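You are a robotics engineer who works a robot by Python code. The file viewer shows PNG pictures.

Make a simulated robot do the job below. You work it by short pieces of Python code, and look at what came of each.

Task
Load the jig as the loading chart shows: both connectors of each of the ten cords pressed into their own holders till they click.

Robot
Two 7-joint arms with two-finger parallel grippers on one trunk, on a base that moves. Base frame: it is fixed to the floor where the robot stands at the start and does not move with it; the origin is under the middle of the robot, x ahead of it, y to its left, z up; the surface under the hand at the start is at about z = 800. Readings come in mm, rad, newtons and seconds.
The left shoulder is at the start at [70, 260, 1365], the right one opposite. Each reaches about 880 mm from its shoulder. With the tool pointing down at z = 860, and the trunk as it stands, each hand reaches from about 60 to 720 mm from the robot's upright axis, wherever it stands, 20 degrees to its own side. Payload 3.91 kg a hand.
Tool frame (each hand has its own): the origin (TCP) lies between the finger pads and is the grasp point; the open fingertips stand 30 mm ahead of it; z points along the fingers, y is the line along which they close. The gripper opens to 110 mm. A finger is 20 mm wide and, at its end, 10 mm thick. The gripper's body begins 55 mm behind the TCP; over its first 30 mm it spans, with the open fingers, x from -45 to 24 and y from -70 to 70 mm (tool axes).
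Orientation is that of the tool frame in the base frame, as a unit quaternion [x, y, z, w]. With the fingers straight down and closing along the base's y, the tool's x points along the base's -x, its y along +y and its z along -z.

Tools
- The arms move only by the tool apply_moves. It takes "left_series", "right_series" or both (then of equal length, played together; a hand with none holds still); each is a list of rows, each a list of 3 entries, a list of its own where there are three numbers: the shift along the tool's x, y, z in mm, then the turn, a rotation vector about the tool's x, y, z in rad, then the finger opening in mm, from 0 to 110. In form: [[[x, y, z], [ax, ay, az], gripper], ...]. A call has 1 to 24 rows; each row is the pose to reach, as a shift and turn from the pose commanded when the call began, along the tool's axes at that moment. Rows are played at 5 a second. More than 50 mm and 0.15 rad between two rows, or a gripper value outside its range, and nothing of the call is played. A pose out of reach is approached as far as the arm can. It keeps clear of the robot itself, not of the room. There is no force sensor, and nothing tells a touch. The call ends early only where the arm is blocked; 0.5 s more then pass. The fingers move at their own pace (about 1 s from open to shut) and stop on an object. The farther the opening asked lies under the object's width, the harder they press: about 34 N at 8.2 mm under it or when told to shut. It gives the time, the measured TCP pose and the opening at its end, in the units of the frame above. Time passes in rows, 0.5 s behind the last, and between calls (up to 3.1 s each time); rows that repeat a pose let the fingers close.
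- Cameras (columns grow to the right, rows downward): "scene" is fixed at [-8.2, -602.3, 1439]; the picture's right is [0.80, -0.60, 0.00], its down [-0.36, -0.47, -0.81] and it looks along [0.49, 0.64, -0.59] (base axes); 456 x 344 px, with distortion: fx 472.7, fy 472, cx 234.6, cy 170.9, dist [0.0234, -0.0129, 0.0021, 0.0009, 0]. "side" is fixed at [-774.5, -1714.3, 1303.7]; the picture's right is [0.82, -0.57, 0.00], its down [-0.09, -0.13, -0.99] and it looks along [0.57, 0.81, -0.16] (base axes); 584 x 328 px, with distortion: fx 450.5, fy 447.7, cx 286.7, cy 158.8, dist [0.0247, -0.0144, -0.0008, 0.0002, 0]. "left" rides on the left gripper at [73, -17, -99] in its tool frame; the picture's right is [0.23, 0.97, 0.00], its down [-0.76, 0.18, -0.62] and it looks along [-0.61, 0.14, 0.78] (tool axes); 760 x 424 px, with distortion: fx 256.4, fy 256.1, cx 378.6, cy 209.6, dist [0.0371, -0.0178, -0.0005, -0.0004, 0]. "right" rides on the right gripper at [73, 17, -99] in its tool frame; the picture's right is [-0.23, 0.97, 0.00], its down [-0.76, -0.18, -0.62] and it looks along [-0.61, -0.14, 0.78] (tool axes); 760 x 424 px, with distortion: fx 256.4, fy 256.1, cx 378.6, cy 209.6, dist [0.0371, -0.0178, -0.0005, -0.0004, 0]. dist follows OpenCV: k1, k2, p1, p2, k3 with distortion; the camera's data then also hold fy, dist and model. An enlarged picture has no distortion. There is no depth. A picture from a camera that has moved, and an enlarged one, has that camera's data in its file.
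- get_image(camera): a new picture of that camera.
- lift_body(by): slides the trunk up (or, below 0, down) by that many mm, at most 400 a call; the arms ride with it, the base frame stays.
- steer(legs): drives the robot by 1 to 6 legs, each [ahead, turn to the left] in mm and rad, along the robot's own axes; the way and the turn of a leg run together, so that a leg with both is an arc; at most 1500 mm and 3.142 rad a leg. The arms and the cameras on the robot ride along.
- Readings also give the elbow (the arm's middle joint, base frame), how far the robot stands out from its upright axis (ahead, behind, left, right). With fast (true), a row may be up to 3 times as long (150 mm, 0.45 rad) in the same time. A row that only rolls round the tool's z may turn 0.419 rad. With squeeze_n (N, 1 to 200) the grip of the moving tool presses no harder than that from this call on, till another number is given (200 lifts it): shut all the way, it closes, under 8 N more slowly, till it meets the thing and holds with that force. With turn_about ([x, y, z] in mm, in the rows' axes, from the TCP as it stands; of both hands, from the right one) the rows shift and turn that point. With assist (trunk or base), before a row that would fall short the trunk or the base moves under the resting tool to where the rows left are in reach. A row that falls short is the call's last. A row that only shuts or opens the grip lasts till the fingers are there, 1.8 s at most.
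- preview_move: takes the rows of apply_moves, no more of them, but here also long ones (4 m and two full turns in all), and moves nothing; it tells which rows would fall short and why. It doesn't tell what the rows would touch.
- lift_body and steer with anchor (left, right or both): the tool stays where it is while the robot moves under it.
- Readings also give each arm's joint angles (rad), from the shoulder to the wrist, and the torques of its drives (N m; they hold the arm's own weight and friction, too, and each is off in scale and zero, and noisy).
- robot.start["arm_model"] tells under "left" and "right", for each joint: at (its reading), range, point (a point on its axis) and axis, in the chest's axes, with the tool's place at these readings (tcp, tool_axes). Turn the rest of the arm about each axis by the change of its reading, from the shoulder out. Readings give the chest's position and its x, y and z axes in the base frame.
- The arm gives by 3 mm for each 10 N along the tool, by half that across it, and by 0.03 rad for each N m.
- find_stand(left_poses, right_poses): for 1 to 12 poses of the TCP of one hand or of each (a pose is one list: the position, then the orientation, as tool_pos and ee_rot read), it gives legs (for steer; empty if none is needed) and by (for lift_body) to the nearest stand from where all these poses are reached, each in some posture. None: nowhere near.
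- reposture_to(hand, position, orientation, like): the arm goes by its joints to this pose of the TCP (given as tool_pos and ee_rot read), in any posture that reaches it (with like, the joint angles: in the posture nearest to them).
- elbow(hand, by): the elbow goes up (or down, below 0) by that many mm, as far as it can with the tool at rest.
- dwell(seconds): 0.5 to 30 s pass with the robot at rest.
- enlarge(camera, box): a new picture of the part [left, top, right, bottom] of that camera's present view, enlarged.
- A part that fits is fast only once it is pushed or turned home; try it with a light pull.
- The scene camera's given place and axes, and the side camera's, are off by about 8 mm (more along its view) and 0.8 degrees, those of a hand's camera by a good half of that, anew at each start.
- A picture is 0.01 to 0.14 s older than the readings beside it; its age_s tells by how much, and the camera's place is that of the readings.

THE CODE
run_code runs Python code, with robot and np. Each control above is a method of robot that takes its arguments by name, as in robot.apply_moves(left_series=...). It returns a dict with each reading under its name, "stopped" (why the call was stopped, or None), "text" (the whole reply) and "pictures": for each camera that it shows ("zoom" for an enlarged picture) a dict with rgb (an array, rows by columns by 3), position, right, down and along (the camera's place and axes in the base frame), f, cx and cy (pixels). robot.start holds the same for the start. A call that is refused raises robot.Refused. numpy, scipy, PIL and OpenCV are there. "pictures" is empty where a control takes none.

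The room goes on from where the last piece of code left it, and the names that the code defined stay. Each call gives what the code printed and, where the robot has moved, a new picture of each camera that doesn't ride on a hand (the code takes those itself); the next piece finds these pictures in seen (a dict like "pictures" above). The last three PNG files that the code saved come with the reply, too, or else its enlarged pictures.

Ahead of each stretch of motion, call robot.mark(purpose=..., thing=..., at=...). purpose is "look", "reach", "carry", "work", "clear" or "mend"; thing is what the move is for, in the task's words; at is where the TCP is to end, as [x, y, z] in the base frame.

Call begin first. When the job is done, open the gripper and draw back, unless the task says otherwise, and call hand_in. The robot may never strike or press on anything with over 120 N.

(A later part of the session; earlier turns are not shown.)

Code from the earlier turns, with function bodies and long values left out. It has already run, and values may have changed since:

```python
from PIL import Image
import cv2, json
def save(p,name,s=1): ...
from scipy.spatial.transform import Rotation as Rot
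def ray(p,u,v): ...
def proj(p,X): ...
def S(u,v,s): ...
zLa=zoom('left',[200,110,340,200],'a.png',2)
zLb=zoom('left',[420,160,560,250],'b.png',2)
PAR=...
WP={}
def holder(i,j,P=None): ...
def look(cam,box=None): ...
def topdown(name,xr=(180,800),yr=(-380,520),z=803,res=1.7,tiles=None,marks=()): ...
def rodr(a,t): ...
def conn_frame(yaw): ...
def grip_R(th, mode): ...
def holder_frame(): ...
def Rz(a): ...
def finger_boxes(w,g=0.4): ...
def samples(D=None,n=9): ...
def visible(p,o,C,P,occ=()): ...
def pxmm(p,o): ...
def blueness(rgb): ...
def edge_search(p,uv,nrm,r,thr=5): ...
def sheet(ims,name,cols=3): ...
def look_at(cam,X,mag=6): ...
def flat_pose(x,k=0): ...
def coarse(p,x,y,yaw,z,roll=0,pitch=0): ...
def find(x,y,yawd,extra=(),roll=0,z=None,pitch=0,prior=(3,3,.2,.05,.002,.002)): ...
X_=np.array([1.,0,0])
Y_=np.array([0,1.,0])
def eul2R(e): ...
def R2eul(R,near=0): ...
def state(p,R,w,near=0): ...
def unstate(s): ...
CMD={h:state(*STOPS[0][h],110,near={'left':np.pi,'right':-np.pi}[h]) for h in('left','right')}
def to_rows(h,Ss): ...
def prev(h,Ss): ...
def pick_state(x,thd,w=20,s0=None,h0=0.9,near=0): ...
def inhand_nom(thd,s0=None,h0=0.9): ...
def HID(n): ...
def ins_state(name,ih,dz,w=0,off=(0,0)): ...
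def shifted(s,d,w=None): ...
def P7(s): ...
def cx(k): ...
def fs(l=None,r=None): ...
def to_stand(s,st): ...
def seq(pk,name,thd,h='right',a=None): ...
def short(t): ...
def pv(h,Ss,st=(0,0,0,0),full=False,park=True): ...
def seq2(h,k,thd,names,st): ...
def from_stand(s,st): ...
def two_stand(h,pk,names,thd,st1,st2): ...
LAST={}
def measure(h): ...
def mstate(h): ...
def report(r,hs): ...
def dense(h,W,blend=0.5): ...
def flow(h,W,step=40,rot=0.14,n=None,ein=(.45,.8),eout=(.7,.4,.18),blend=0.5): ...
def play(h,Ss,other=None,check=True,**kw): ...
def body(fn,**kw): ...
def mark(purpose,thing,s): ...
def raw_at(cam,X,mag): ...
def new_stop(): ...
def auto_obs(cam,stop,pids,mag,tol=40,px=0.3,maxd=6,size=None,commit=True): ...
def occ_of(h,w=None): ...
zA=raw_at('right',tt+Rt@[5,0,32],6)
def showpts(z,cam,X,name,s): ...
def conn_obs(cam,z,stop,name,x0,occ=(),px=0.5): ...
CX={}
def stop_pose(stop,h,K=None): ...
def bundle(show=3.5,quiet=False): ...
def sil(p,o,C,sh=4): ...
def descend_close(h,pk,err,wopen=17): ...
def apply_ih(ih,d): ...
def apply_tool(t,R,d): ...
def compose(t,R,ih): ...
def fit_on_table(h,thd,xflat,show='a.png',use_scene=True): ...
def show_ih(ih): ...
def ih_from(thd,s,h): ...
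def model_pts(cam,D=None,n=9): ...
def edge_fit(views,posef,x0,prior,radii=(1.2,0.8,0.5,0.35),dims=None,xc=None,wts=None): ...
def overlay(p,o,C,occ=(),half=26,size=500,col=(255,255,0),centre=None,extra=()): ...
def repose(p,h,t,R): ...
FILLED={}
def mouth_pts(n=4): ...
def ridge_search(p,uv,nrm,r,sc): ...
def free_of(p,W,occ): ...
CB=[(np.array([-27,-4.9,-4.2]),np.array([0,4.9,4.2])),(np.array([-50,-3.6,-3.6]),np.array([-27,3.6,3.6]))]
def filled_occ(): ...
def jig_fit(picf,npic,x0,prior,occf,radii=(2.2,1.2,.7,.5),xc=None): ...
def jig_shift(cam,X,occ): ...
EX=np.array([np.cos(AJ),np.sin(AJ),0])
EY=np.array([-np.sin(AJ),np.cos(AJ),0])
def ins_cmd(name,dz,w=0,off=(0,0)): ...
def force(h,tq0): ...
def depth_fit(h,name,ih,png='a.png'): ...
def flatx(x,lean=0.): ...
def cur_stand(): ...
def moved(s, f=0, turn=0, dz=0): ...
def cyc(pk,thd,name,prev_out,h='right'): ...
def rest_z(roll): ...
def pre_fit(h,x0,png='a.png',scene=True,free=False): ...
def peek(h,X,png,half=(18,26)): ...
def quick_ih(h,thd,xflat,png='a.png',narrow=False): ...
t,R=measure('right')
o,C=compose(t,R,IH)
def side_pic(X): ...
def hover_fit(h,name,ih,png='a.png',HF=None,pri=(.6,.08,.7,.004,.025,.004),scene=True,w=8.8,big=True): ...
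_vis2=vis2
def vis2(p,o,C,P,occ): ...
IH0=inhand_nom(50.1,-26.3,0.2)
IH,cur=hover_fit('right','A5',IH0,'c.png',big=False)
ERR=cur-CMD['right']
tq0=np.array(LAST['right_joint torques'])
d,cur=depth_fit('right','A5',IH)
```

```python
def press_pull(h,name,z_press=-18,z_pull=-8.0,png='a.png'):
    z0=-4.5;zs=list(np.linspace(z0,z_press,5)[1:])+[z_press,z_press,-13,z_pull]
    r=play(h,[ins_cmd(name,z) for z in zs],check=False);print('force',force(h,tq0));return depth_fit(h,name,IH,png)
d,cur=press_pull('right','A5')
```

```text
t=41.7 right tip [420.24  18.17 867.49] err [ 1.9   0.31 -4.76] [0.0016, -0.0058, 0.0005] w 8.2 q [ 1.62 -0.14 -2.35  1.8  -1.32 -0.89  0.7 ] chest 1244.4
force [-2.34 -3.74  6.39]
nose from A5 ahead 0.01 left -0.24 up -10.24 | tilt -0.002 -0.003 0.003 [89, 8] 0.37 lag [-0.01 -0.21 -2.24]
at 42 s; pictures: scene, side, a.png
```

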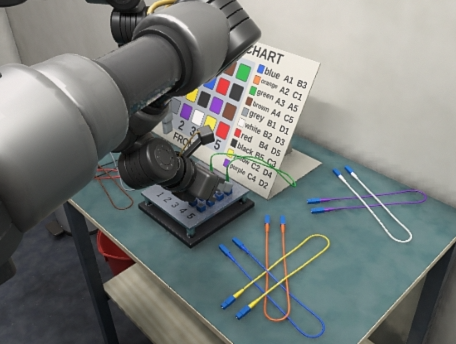

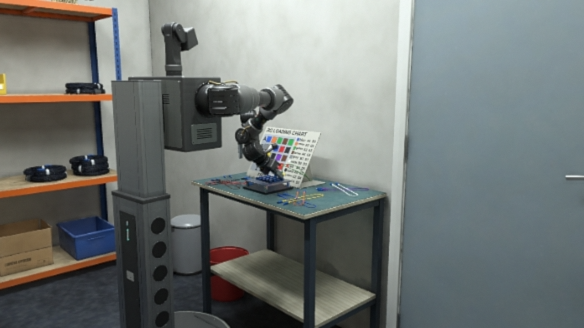

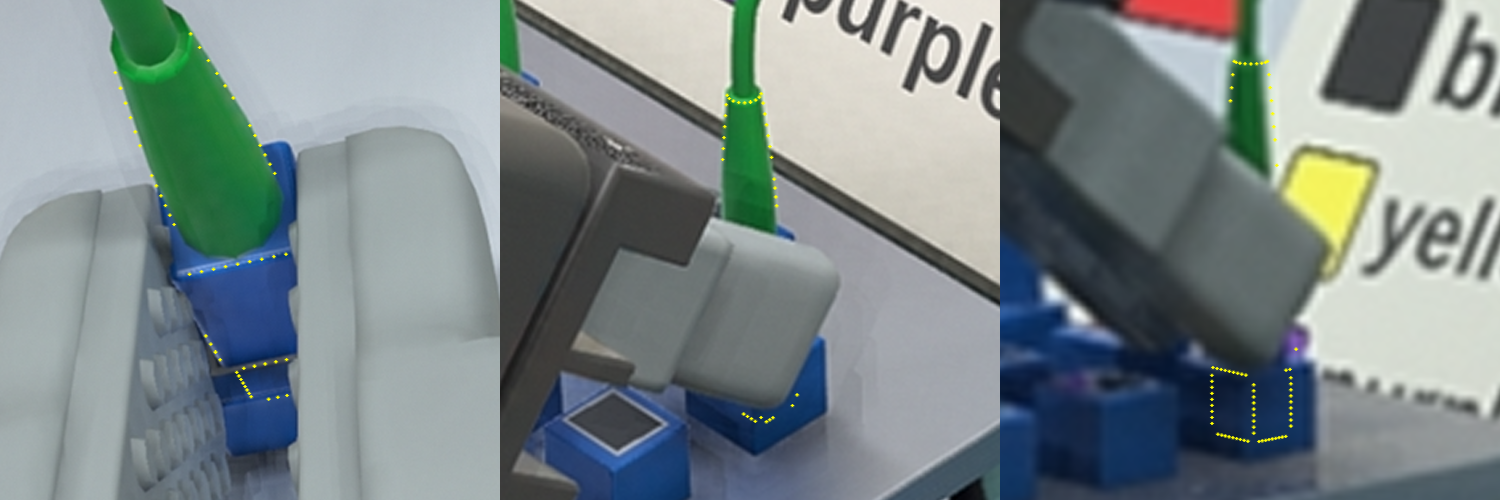

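```python
FILLED['A5']='green'
def to_tool_plane(z,h,u,v,s,axis,val):
    p=repose(z,h,np.zeros(3),np.eye(3));o,d=ray(p,*S(u,v,s));return o+d*(val-o[axis])/d[axis]
print('right, w=21.1 (inner face at 10.55)')
for nm,(u,v) in {'pad back':(1061,276),'thin outer':(1240,320),'step root':(1297,560),'step outer':(1397,556),'thick outer':(1474,843)}.items():
    print(nm,to_tool_plane(zA,'right',u,v,2,0,9.6),to_tool_plane(zA,'right',u,v,2,0,8))
print('left, w=110')
for nm,(z,u,v) in {'step outer':(zLa,308,440),'step root':(zLa,455,435),'thin':(zLa,520,345),'thick1':(zLa,160,585),'thick2':(zLa,0,735),'b step':(zLb,1060,502),'b thin':(zLb,880,330),'b thick':(zLb,1175,670),'b thick2':(zLb,1298,843)}.items():
    print(nm,to_tool_plane(z,'left',u,v,2,0,9.6),to_tool_plane(z,'left',u,v,2,0,8.5))
topdown('a.png',xr=(180,800),yr=(-380,150),res=2)
```

```text
right, w=21.1 (inner face at 10.55)
pad back [ 9.6  14.6  30.59] [ 8.   14.52 34.18]
thin outer [ 9.6  21.63 22.64] [ 8.   21.76 26.  ]
step root [ 9.6  21.57  2.37] [ 8.   21.69  5.16]
step outer [ 9.6  25.02  1.26] [ 8.   25.24  4.01]
thick outer [  9.6   24.78 -16.9 ] [  8.    24.99 -14.67]
left, w=110
step outer [  9.6  -69.74   1.2 ] [  8.5  -70.65   2.91]
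step root [  9.6  -64.57   3.95] [  8.5  -65.4    5.71]
thin [  9.6  -65.3   13.23] [  8.5  -66.14  15.15]
thick1 [  9.6  -69.71 -11.58] [  8.5  -70.63 -10.09]
thick2 [  9.6  -69.89 -22.6 ] [  8.5  -70.81 -21.3 ]
b step [ 9.6  70.26  1.55] [ 8.5  71.77  3.27]
b thin [ 9.6  65.68 15.96] [ 8.5  67.11 17.93]
b thick [  9.6   70.24 -11.45] [ 8.5  71.76 -9.95]
b thick2 [  9.6   70.49 -22.78] [  8.5   72.01 -21.48]
at 42 s; pictures: a.png
```

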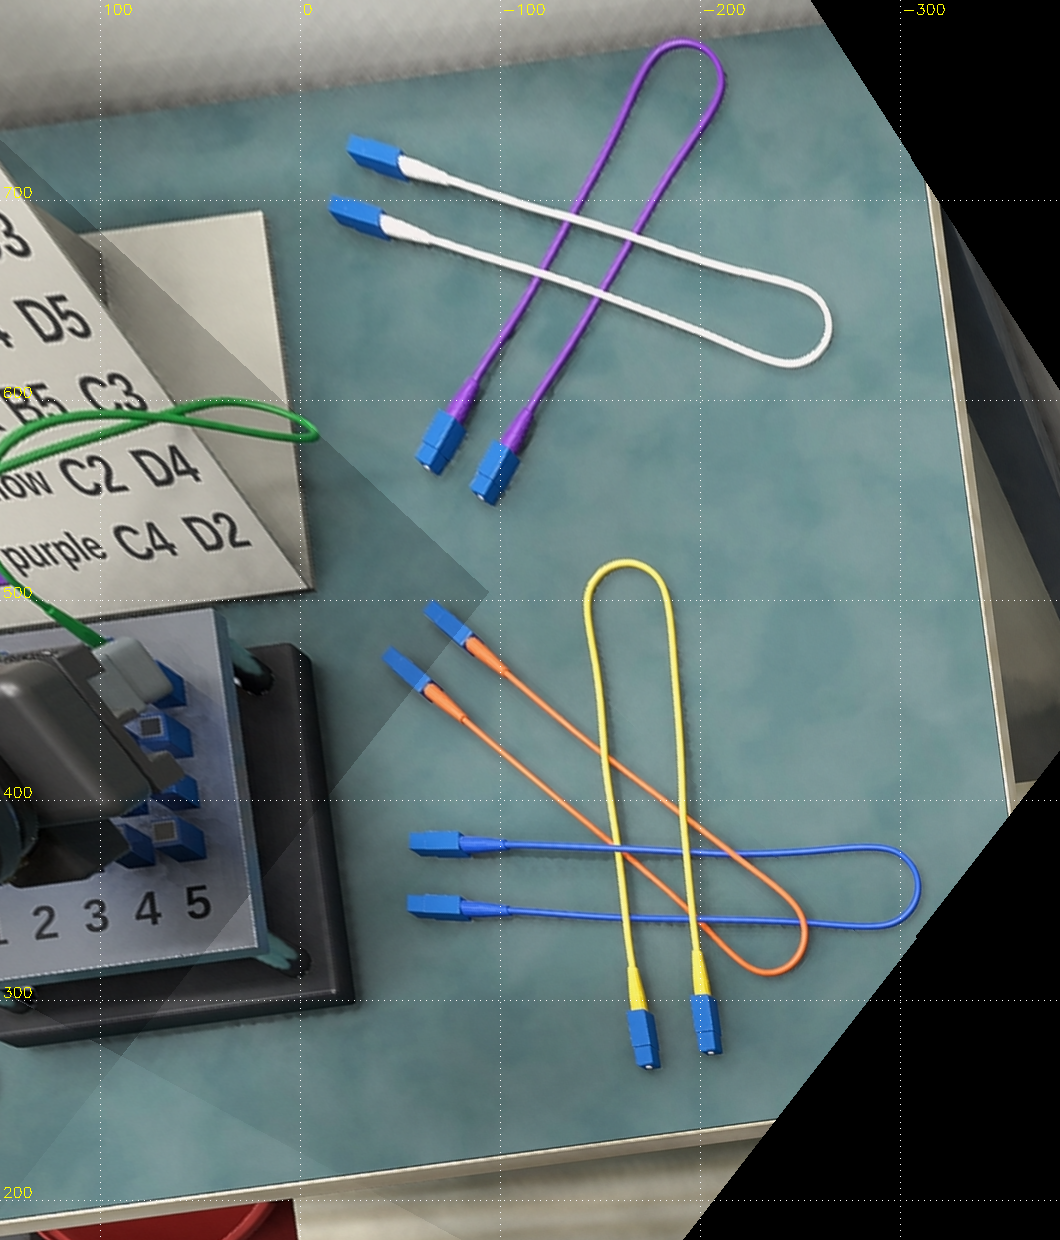

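```python
save(look_at('scene',[370,-190,803],6),'a.png',3)
save(look('left'),'b.png',2)
```

```text
at 42 s; pictures: a.png, b.png
```

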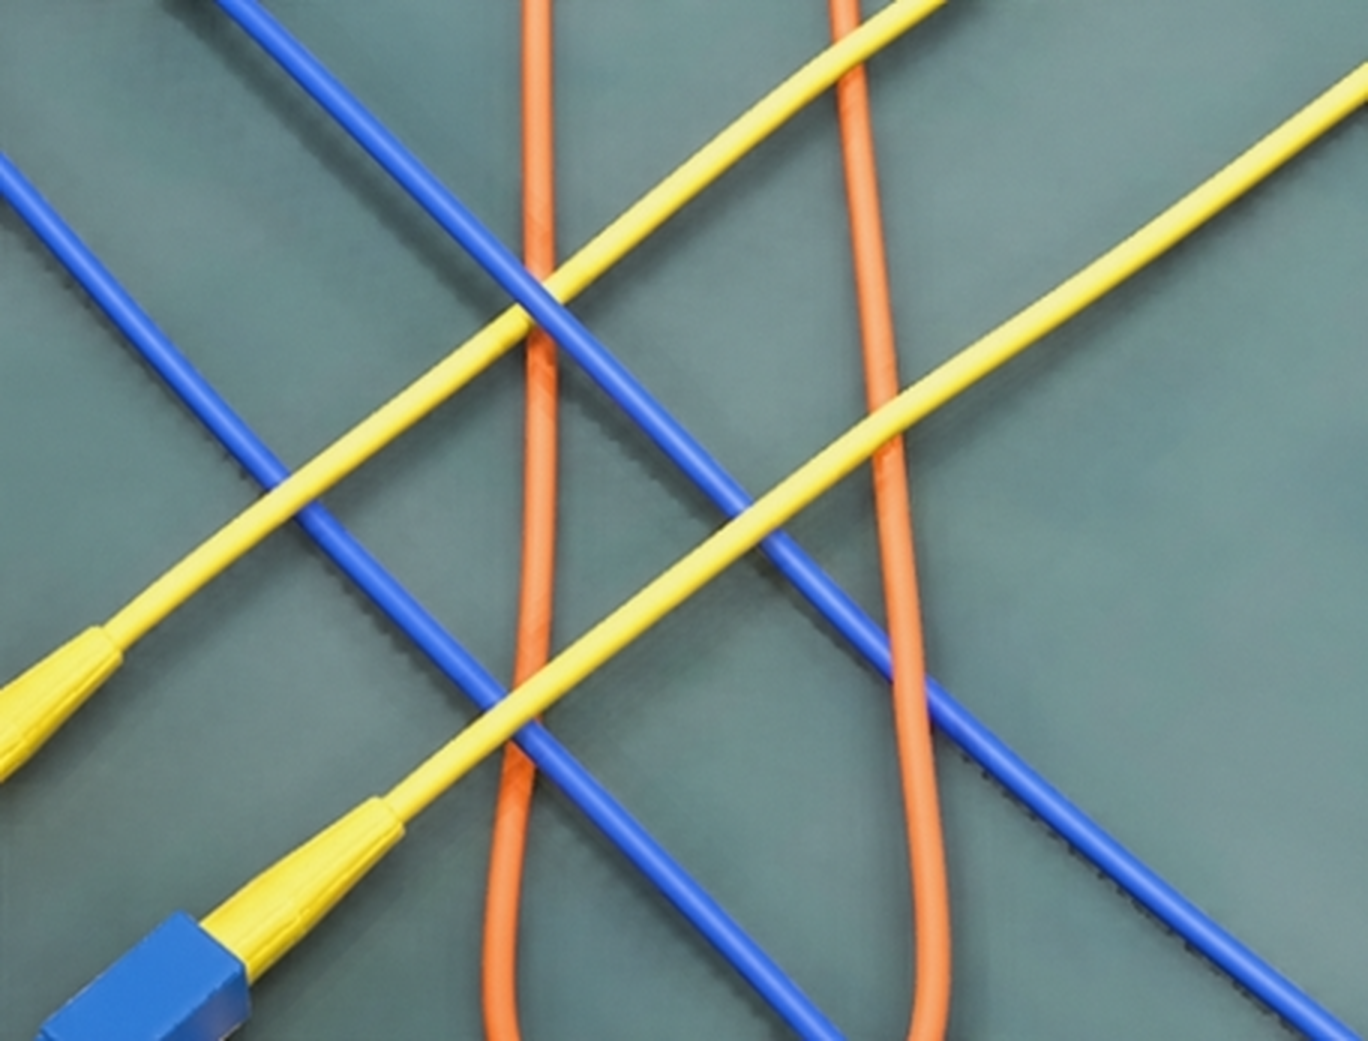

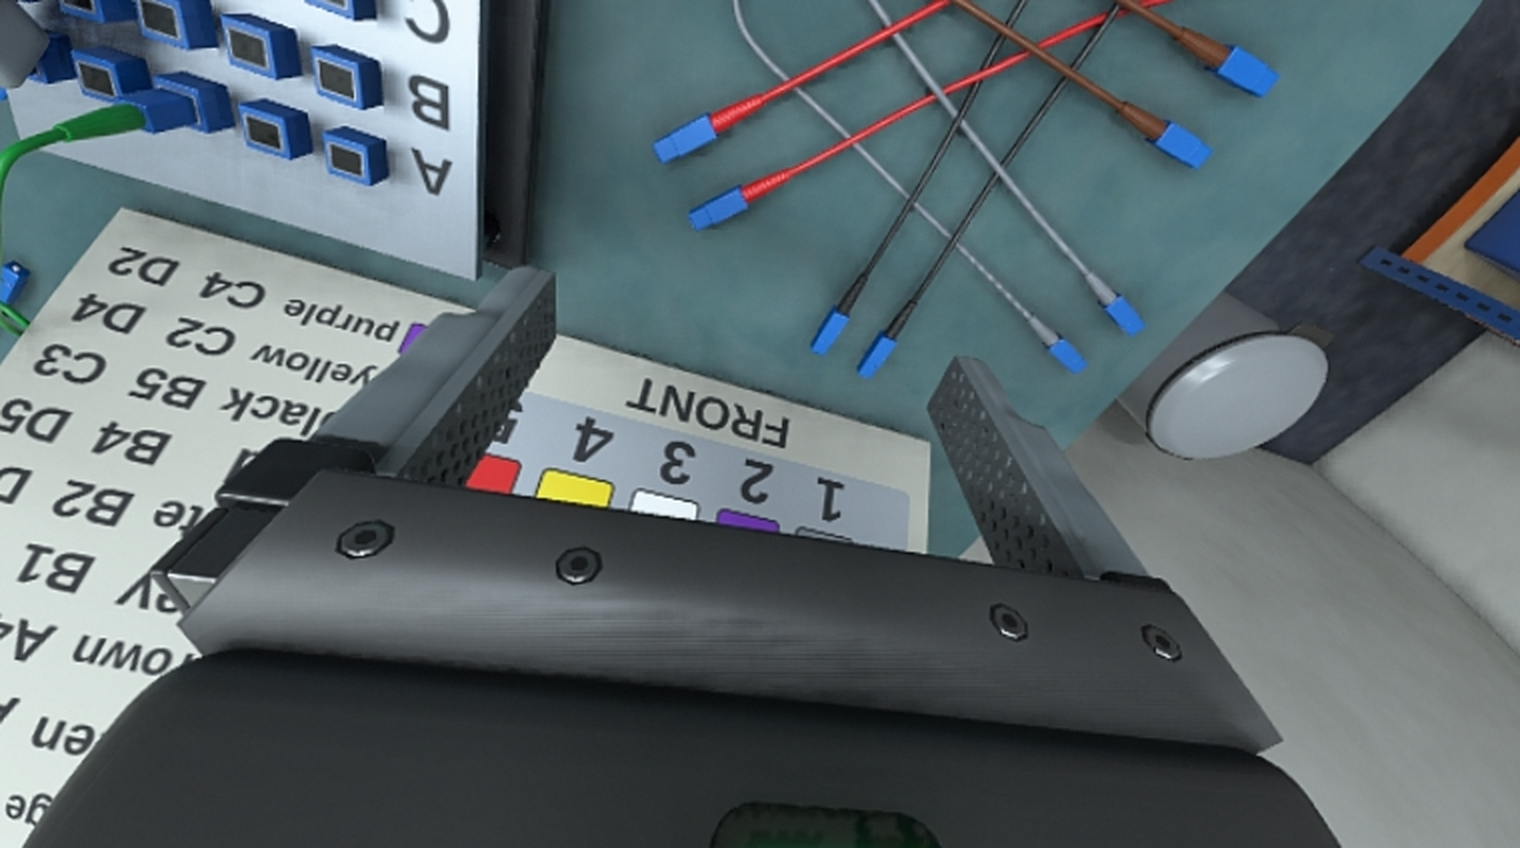

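```python
st=new_stop();msz=(7.8,9.2,EX,EY)
auto_obs('left',st,[('h',i,j) for i,j in((0,0),(0,1),(1,0),(1,1),(1,2),(0,3))],2.6,tol=55,px=0.5,maxd=9,size=msz)
auto_obs('right',st,[('h',i,j) for i,j in((0,0),(0,1),(1,0),(1,1))],4,tol=55,px=0.5,maxd=12,size=msz)
for k in('bk1','bk2','gy1','br1'):
    conn_obs('left',raw_at('left',WP['c',k],5),st,k,CX[k],px=1)
for k in('or1','or2','pu1','pu2'):
    conn_obs('right',raw_at('right',WP['c',k],5),st,k,CX[k],px=1)
bundle(quiet=True)
ZC=float(PAR['zc'][0]);ZT=ZC-3.8;AJ=PAR['jig'][3];EX=np.array([np.cos(AJ),np.sin(AJ),0]);EY=np.array([-np.sin(AJ),np.cos(AJ),0])
def release(h,thing,w=12.5):
    a=shifted(CMD[h],0,w);z=unstate(a)[1][:,2];out=shifted(a,-55*z+[0,0,6]);mark('clear',thing,out);play(h,[a],check=False);return out
b1,ps=find(378,-55,89);sheet([overlay(ps,*flat_pose(b1))],'c.png')
out=release('right','green connector in A5')
pk=pick_state(b1,50,w=20);pre=shifted(pk,[0,0,20])
mark('reach','blue cord, first connector',pre)
m=(out+pre)/2;m[:3]=[362,-45,915]
r=play('right',flow('right',[out,m,shifted(pk,[0,0,55]),pre],ein=(.25,.5,.8)))
b1,err=pre_fit('right',b1)
```

```text
left 6 [((0, 0), [2.5, -2.6]), ((0, 1), [2.5, -2.7]), ((1, 0), [2.7, -2.9]), ((1, 1), [2.5, -3.2]), ((1, 2), [2.6, -3.4]), ((0, 3), [2.0, -3.3])]
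right 4 [((0, 0), [1.0, -7.7]), ((0, 1), [1.3, -8.0]), ((1, 0), [0.8, -7.7]), ((1, 1), [1.0, -8.0])]
rms 0.30717071211320235
cam [1.6299, 3.7866, 2.4072, 0.0212, 0.0135, 0.0033, 5.4359, 0.931, -2.3198, -0.0032, -0.002, -0.0003, -0.0831, 0.2013, 1.5354, 0.0002, 0.0032, 0.0068, -7.1443, 0.1459, 3.3051, -0.0038, 0.0034, -0.0069] 
tip [9.6108, 29.9398, 0.7353] 
scr [23.5466, -63.9789, 45.9004, 25.2061] 
jig [409.6704, 114.3791, 858.6093, 0.1295, 24.0054, 23.9998] 
chart [570.2497, 362.5884, 1002.6552, 0.0002, 0.5233, 0.1319, 44.0523, 46.4567] 
zc [803.5105] 
(0, 'left') [-0.1  -0.24 -0.49] [0.0006, 0.0019, 0.0001]
(0, 'right') [0.1  0.26 0.48] [-0.001, 0.0002, -0.0006]
(1, 'left') [ 0.26  0.73 -0.12] [0.0019, -0.0003, 0.0011]
(1, 'right') [ 0.42 -0.3  -0.14] [-0.0002, -0.0001, 0.0001]
(2, 'right') [-0.69 -0.3   0.34] [-0.0007, 0.0005, -0.0003]
(3, 'left') [ 0.85 -0.47  0.12] [-0.0002, -0.0006, 0.0006]
(3, 'right') [-0.98  0.33 -0.19] [-0.0004, 0.0, 0.0005]
conn [377.67 -57.49] yaw 89.8 z 803.5 pitch 0.1 roll -0.0 [128] 0.41
t=42.6 right tip [419.41  18.42 870.22] err [ 1.07  0.57 -2.04] [-0.0076, -0.0091, 0.0004] w 13.1 q [ 1.62 -0.14 -2.35  1.81 -1.33 -0.88  0.71] chest 1244.8
t=47.3 right tip [378.55 -73.64 824.89] err [ 0.93  0.86 -2.19] [-0.0004, -0.0012, -0.0026] w 18.7 q [ 1.3   0.82 -1.86  1.78 -0.48  0.03  1.09] chest 1245.4
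conn [378.23 -57.9 ] yaw 90.5 z 803.5 pitch -6.8 roll -8.5 tool corr [-0.06  0.04 -0.24] [78] 0.37
err [ 0.87  0.9  -2.43] [-0.0004, -0.0009, -0.0026]
at 47 s; pictures: scene, side, c.png, a.png
```

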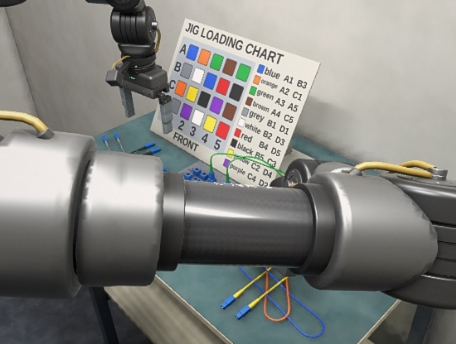

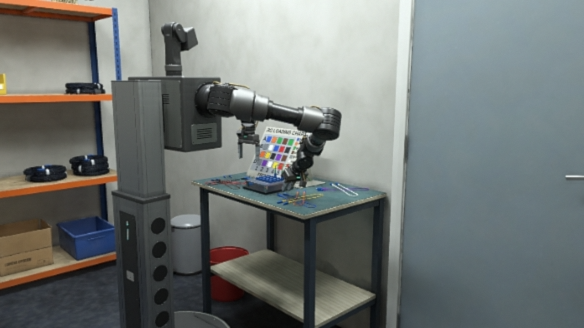

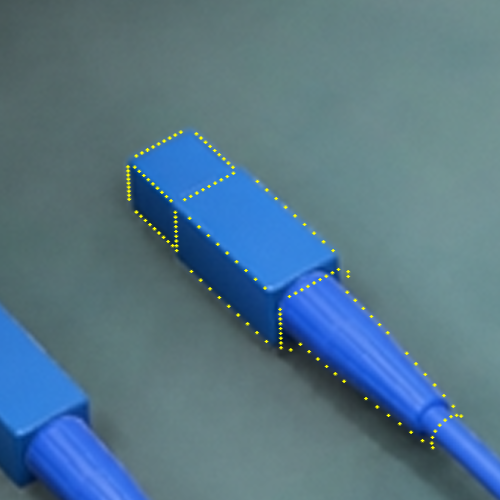

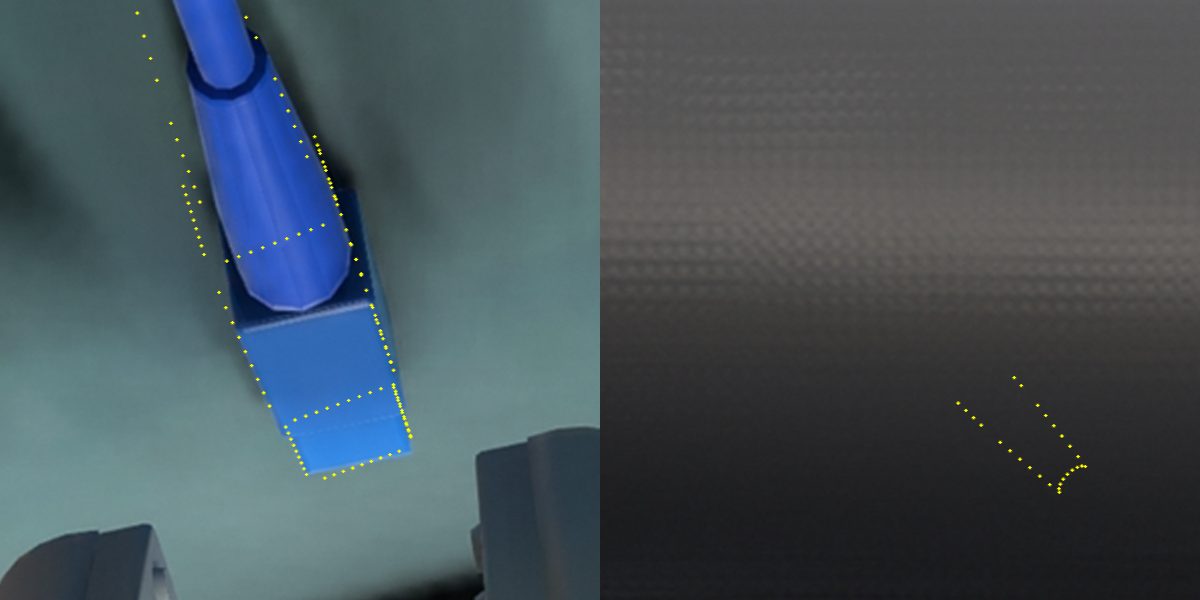

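```python
VERT=np.array([[x,y*w_/2,z*h_/2] for (xs,w_,h_) in(((-0.6,),8.4,7.0),((-9.05,-26.85),8.8,7.6)) for x in xs for y in(1,-1) for z in(1,-1)])
def rest_pose(x,k=0):
    C=conn_frame(x[2])@rodr(Y_,x[4])@rodr(X_,x[5]);zs=VERT@C[2];return np.array([x[0],x[1],ZT-zs.min()+x[3]]),C
def blueness(rgb):
    f=rgb.astype(np.float32)+4;r,g,b=f[...,0],f[...,1],f[...,2]
    return np.clip(((b-r)/(b+r)-0.28)/0.14,0,1)*np.clip(((b-g)/(b+g)-0.10)/0.08,0,1)*np.clip(((g-r)/(b-r+1e-3)-0.26)/0.08,0,1)*np.clip((b-40)/25,0,1)
def score(r): return sum(r[2])/(r[3]+.25)
def find(x,y,yawd,rolls=(0,),pitches=(0,.08),p=None,side=True,png=None,dz=.1,occ=()):
    yaw=np.radians(yawd);c=[x-20*np.cos(yaw),y-20*np.sin(yaw),ZC+1];p=p or look_at('scene',c);views=[(p,occ)]
    if side: views.append((look_at('side',c),occ))
    best=None
    for ro in rolls:
        x0=coarse(p,x,y,yaw,rest_z(ro),ro,0.03)
        for pi_ in pitches:
            r=edge_fit(views,rest_pose,[x0[0],x0[1],x0[2],0,pi_,ro],np.array([3,3,.2,dz,.08,.25]),wts=[1,.4],radii=(1.4,1,.7,.5,.35))
            if best is None or score(r)>score(best): best=r
    xx=best[0];print('conn',xx[:2],'yaw %.1f dz %.1f pitch %.1f roll %.1f'%(np.degrees(xx[2]),xx[3],np.degrees(xx[4]),np.degrees(xx[5])),best[2],round(best[3],2))
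    if png: sheet([overlay(v[0],*rest_pose(xx),half=34,size=600,centre=c) for v in views],png)
    return xx,p
def pre_fit(h,x0,ps,png='a.png',dz=.12):
    t0,R0_=measure(h);o,C=rest_pose(x0);w=LAST[h+'_gripper_width']
    zh=raw_at(h,o+C@[-26,0,0],4.2);ph=repose(zh,h,t0,R0_);oc=[(t0,R0_,finger_boxes(w+1,0.8))]
    def pf(x,k):
        o,C=rest_pose(x[:6])
        if k==0: t,R=apply_tool(t0,R0_,x[6:]);o,C=t0+R0_@(R.T@(o-t)),R0_@R.T@C
        return o,C
    pr=np.array([3,3,.1,dz,.08,.15,.9,.9,.7,.003,.003,.003]);views=[(ph,oc)]+([(ps,())] if ps is not None else [])
    from scipy.optimize import minimize
    b=cv2.GaussianBlur(blueness(ph['rgb']),(0,0),2.0);best=None
    for dp in(0,-.05,.05):
        x1=np.array(x0,float);x1[4]+=dp
        def f(v): return -((b-0.5)*sil(ph,*pf(np.r_[x1,ph['right']*v[0]+ph['down']*v[1],0,0,0],0))).sum()
        v=minimize(f,[0,0],method='Nelder-Mead',options=dict(initial_simplex=[[0,0],[1.5,0],[0,1.5]],xatol=.05,fatol=1)).x
        r=edge_fit(views,pf,np.r_[x1,ph['right']*v[0]+ph['down']*v[1],0,0,0],pr,xc=np.r_[x0,np.zeros(6)],radii=(1.2,.8,.5,.35,.25))
        if best is None or score(r)>score(best): best=r
    x,sd,n,m=best
    print('conn',x[:2],'yaw %.1f dz %.1f pitch %.1f roll %.1f'%(np.degrees(x[2]),x[3],np.degrees(x[4]),np.degrees(x[5])),'tool corr',x[6:9],n,round(m,2))
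    sheet([overlay(ph,*pf(x,0),oc,half=22,size=550,centre=pf(x,0)[0]+C@[-24,0,0])]+([overlay(ps,*pf(x,1),half=36,size=550)] if ps is not None else []),png)
    e=state(*apply_tool(t0,R0_,x[6:]),0,CMD[h][3])-CMD[h];e[6]=0;print('err',e[:3],np.round(e[3:6],4).tolist());return x[:6],e
b1,_=find(378,-56,89,p=ps,side=False);b1,err=pre_fit('right',b1,ps)
```

```text
conn [377.82 -57.64] yaw 87.5 dz -0.0 pitch 4.6 roll -1.1 [139] 0.34
conn [377.84 -57.6 ] yaw 87.5 dz -0.0 pitch 4.5 roll -1.2 tool corr [-0.37 -0.48  0.41] [122, 137] 0.31
err [ 0.56  0.38 -1.79] [-0.0002, 0.0002, -0.0028]
at 47 s; pictures: a.png
```

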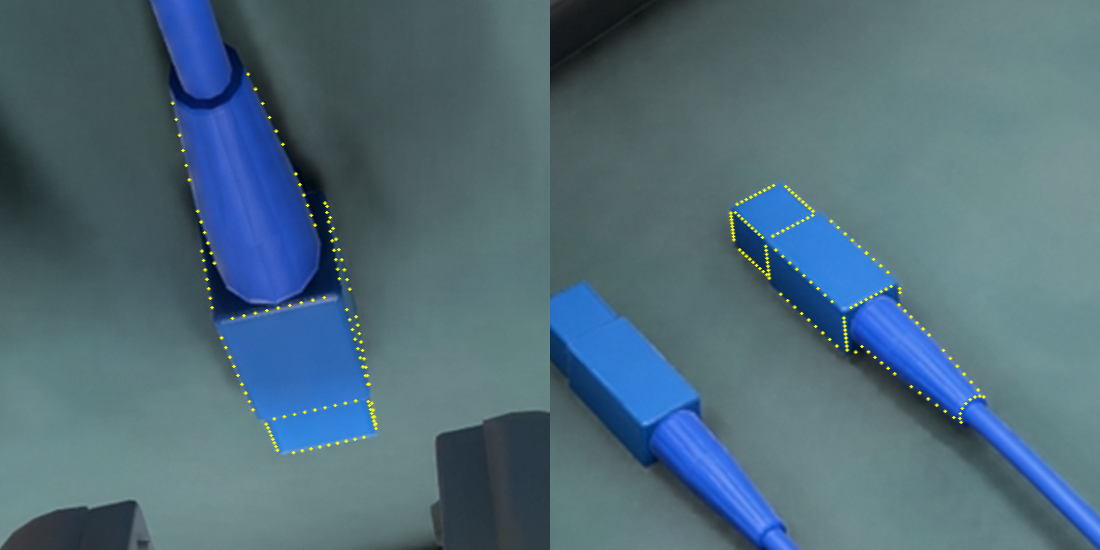

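```python
def grasp_state(x,thd=50,s0=-25.3,h0=0.6,w=20,near=0,roll=0.,lift=0.):
    o,C=rest_pose(x);c=o+C@[s0,0,0];C=conn_frame(x[2])@rodr(Y_,x[4])@rodr(X_,roll);th=np.radians(thd);G=grip_R(th,-1)
    corner=c+C@[0,0,h0-3.8]
    if abs(x[5])>0.12: corner[2]=ZT+h0
    corner[2]=max(corner[2],ZT+0.6)+lift;R=C@G;return state(corner-R@[10,0,30],R,w,near)
def descend_close(h,pk,err,wopen=16,close=True,**kw):
    tgt=np.array(pk,float);tgt[:6]-=err[:6];tgt[6]=wopen;a=CMD[h];Ss=[]
    for t,u in((.3,.55),(.68,.92),(.92,1),(1,1)):
        s=a+(tgt-a)*u;s[2]=a[2]+(tgt[2]-a[2])*t;s[6]=wopen if abs(a[6]-wopen)>3 else a[6];Ss.append(s)
    if close: Ss.append(shifted(tgt,0,0))
    return play(h,Ss,**kw)
def quick_ih(h,thd,s0=-25.3,png='a.png',pp=.012):
    t,R=measure(h);oc=[(t,R,finger_boxes(8.8,.3))];best=None;ih0=inhand_nom(thd,s0,0.4);X=compose(t,R,ih0)[0]+compose(t,R,ih0)[1]@[-26,0,0];ph=look_at(h,X,5.2)
    for dh in(0,1,-1):
        r=edge_fit([(ph,oc)],lambda x,k:compose(t,R,apply_ih(ih0,x)),[0,0,dh,0,0,0],np.array([.6,.06,.8,.003,pp,.003]),radii=(1.2,.8,.5,.35,.25),xc=np.zeros(6))
        if best is None or score(r)>score(best): best=r
    x,sd,n,m=best;ih=apply_ih(ih0,x);print('in hand',n,round(m,2),end='');show_ih(ih)
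    if png: sheet([overlay(ph,*compose(t,R,ih),oc,half=19,size=500,centre=X)],png)
    return ih
pk=grasp_state(b1);mark('reach','blue cord, first connector',pk)
r=descend_close('right',pk,err);print((mstate('right')-pk)[:6])
IH=quick_ih('right',50,png='c.png')
assert 7.3<r['right_gripper_width']<9
hov=ins_state('A1',IH,6.5);a=CMD['right'];mark('carry','blue cord, first connector',hov)
mid=(a+hov)/2;mid[:3]=[364,25,915]
r=play('right',flow('right',[shifted(a,[-2,6,62]),mid,shifted(hov,-22*EX+[0,0,14]),hov]))
IH,cur=hover_fit('right','A1',IH)
```

```text
t=48.8 right tip [375.94 -74.14 806.7 ] err [-0.59  1.16 -2.89] [-0.006, 0.001, -0.0076] w 7.9 q [ 1.29  0.78 -1.87  1.77 -0.53 -0.06  1.15] chest 1245.3
[-1.15  0.77 -1.1  -0.01  0.   -0.  ]
in hand [54] 0.26 slant 51.27 deg, finger corner s -26.46 h 0.72, nose y 0.15, yaw 0.28 roll 0.06
t=53.3 right tip [409.36 115.09 882.78] err [ 2.86  1.06 -0.99] [-0.0022, -0.0014, 0.0017] w 7.9 q [ 1.62 -0.32 -2.28  1.56 -1.3  -0.73  0.61] chest 1244.9
tool corr [-1.58 -0.63 -0.31] [0.0014, -0.0, 0.0007] [81, 13] 0.48
in hand d [-0.08 -0.08  0.06] [-0.001, -0.005, -0.01] depth 0.25 [53, 82, 54] 0.24 slant 51.56 deg, finger corner s -26.39 h 0.69, nose y -0.14, yaw -0.31 roll 0.10
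NOSE from A1 ahead 1.24 left 0.62 up 5.05 | tilt about ahead 0.013 left 0.006 up -0.001
at 53 s; pictures: scene, side, c.png, a.png, b.png
```

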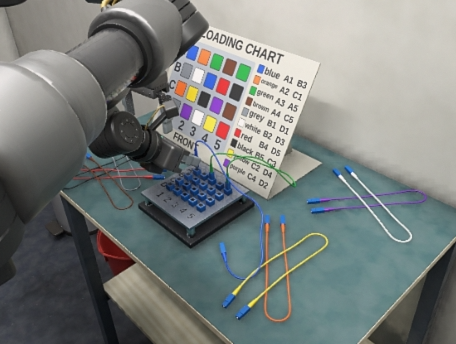

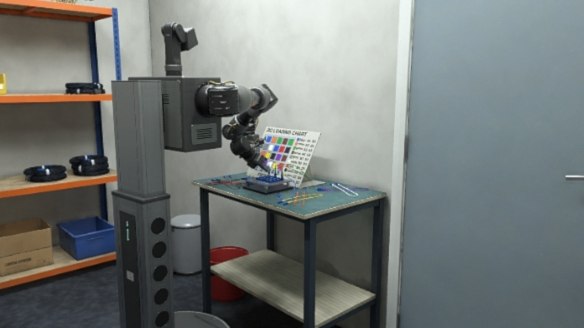

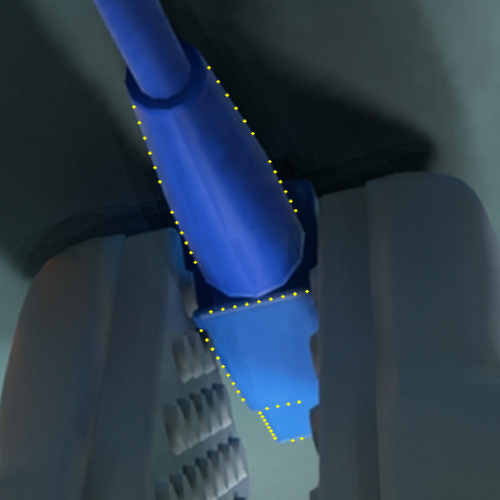

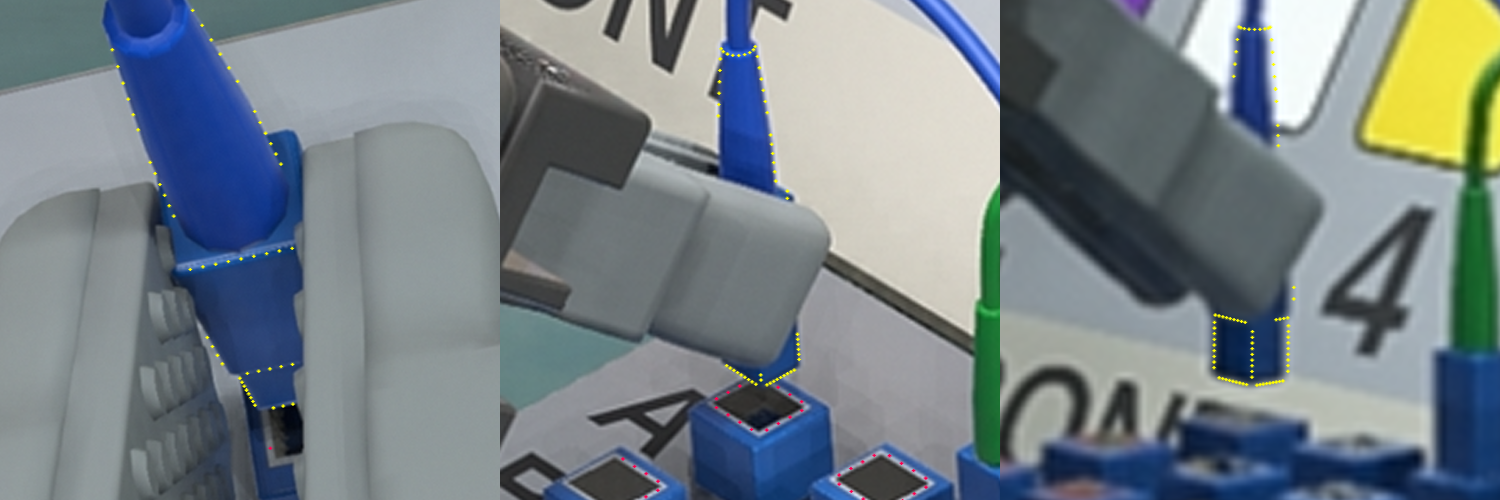

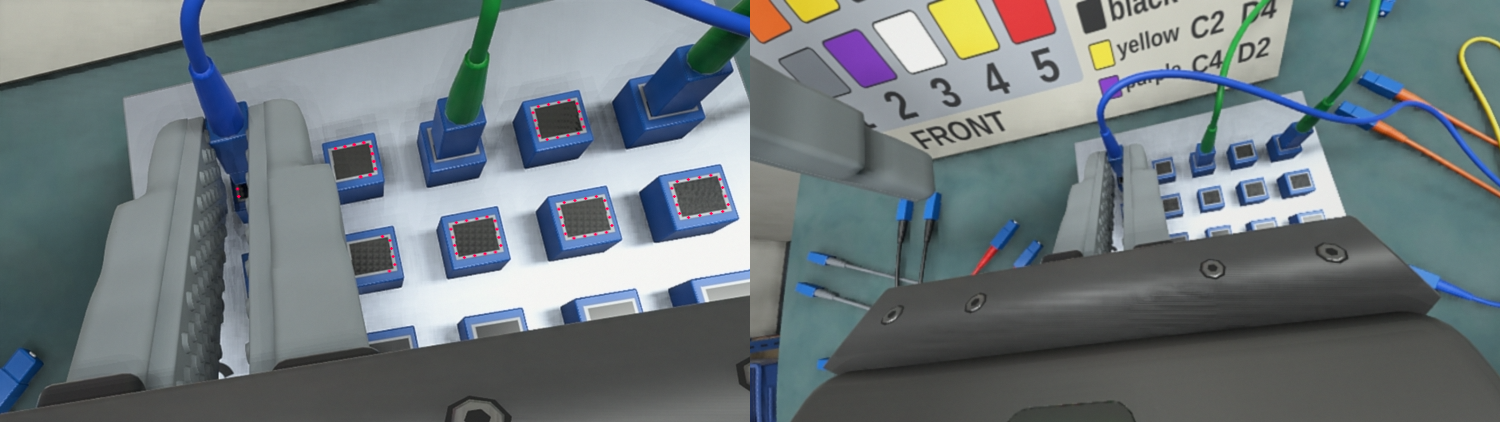

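```python
def insert(h,name,cur,colour):
    global ERR,tq0
    ERR=cur-CMD[h];ERR[6]=0;mark('work','%s connector into %s'%(colour,name),ins_cmd(name,-10))
    tq0=np.array(LAST[h+'_joint torques']);t,R=unstate(cur);z0=compose(t,R,IH)[0][2]-holder(0,0)[2]
    zs=([z0-0.45*(z0-1)] if z0>3 else [])+[min(1.2,z0),-0.8,-2.8,-4.5]
    play(h,[ins_cmd(name,z) for z in zs],check=False);print('force',force(h,tq0))
    d,c=depth_fit(h,name,IH,'b.png')
    if d[2]>-1.7 or np.hypot(d[0],d[1])>0.8: print('NOT ENTERED');return False
    d,c=press_pull(h,name)
    if d[2]<-9.7: FILLED[name]=colour;print('SEATED',name)
    return d[2]<-9.7
insert('right','A1',cur,'blue')
topdown('c.png',xr=(180,640),yr=(-380,150),res=2)
```

```text
t=54.7 right tip [405.92 113.72 876.14] err [0.72 0.24 1.94] [-0.0008, -0.0046, 0.0028] w 7.9 q [ 1.58 -0.31 -2.24  1.53 -1.34 -0.77  0.58] chest 1241.1
force [ 1.23 -0.46 -3.92]
nose from A1 ahead -0.57 left -0.01 up -2.48 | tilt 0.002 0.002 -0.000 [86, 15] 0.48 lag [-0.52 -0.11  2.03]
t=58.1 right tip [408.38 115.9  866.51] err [ 3.18  2.42 -4.18] [-0.0007, -0.0139, 0.0017] w 7.9 q [ 1.57 -0.31 -2.24  1.52 -1.33 -0.77  0.56] chest 1240.0
force [ 0.27 -1.71  5.52]
nose from A1 ahead -0.40 left -0.03 up -10.31 | tilt 0.001 0.012 0.001 [87, 19] 0.49 lag [-0.17 -0.08 -2.27]
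SEATED A1
at 58 s; pictures: scene, side, b.png, a.png, c.png
```

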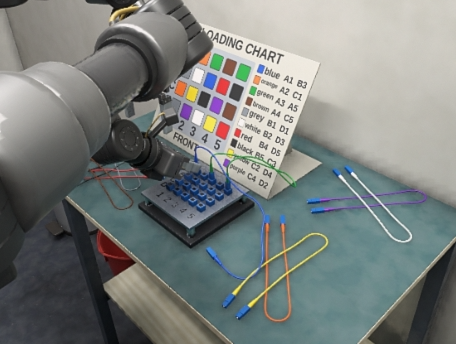

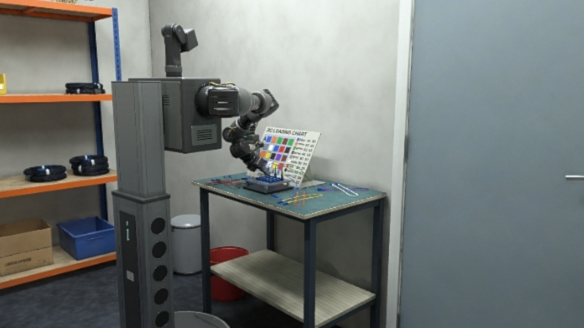

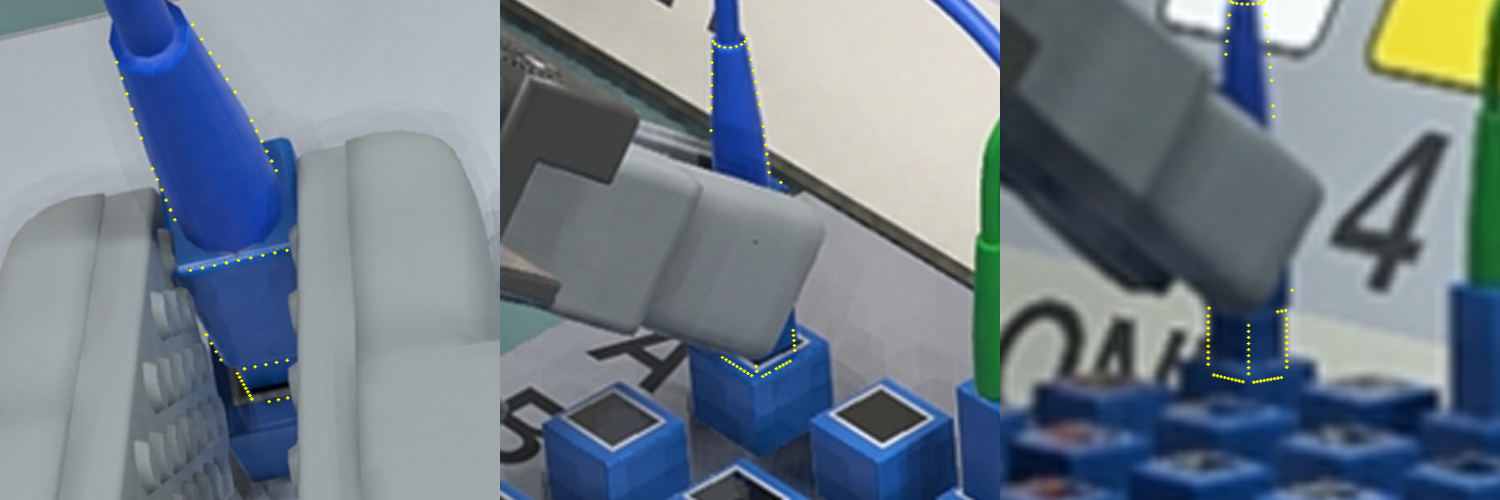

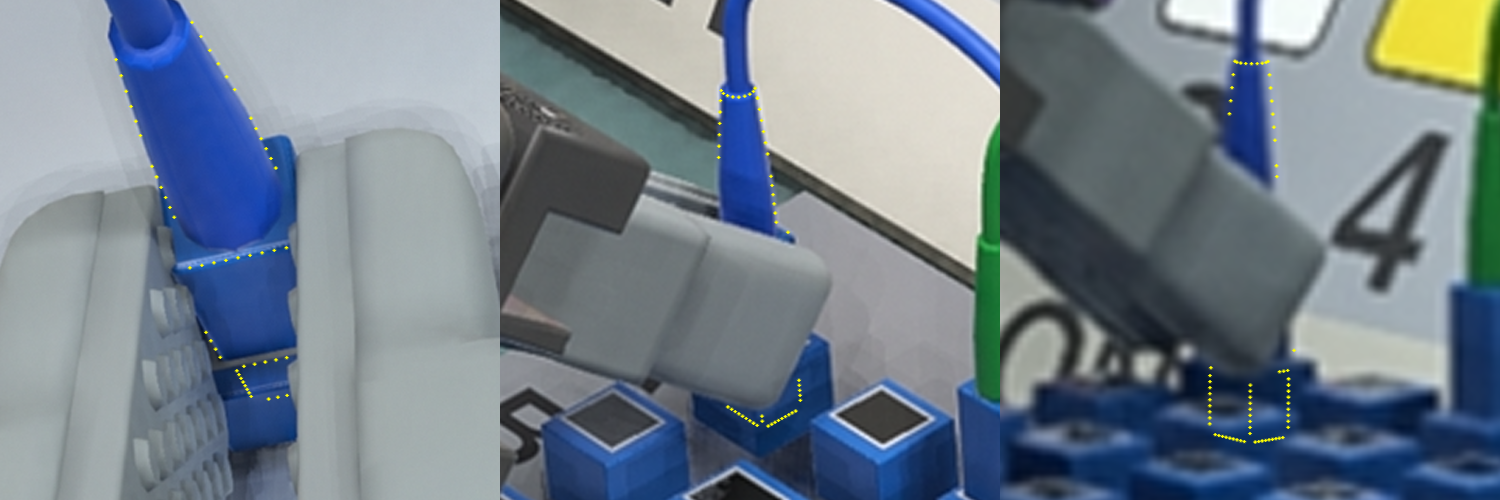

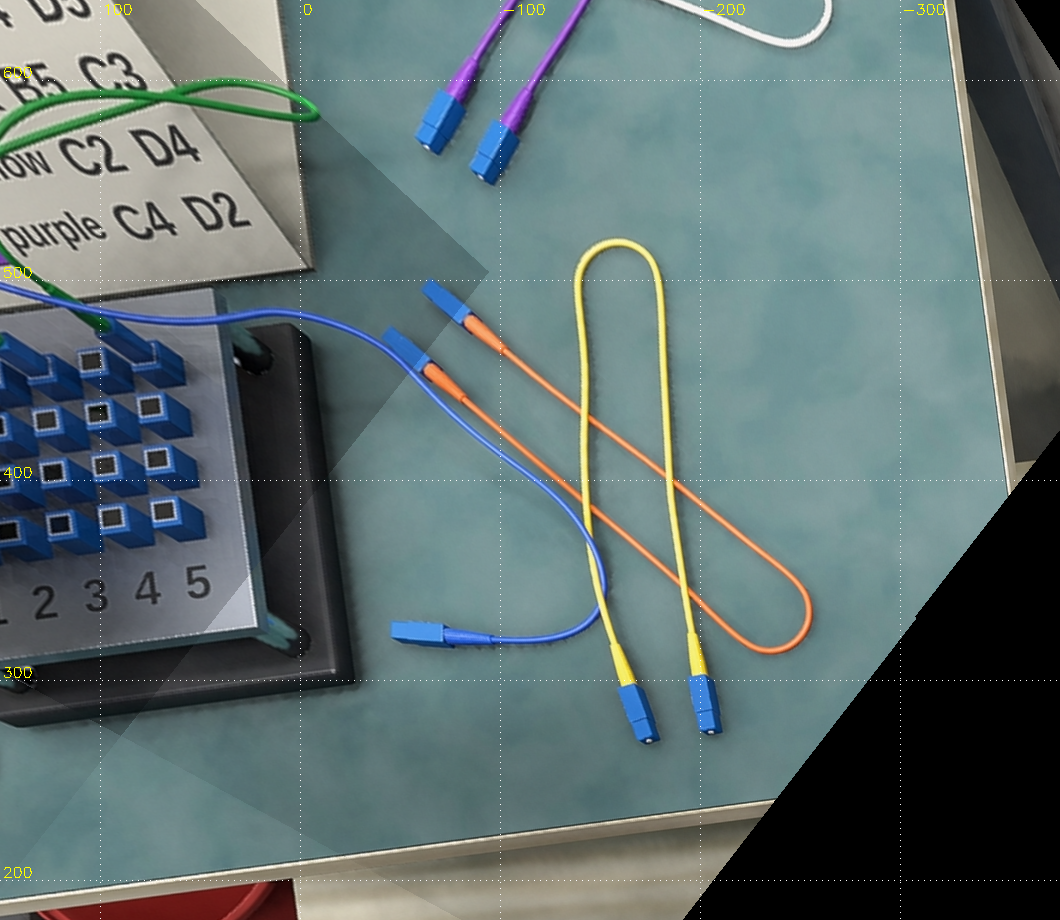

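```python
save(look_at('scene',[325,-125,805],6),'a.png',3);save(look_at('side',[340,-90,830],6),'b.png',2.5)
b2,ps=find(323,-46,88,png='c.png')
```

```text
conn [323.95 -48.16] yaw 85.4 dz -0.2 pitch 0.3 roll -2.7 [138, 125] 0.34
at 58 s; pictures: a.png, b.png, c.png
```

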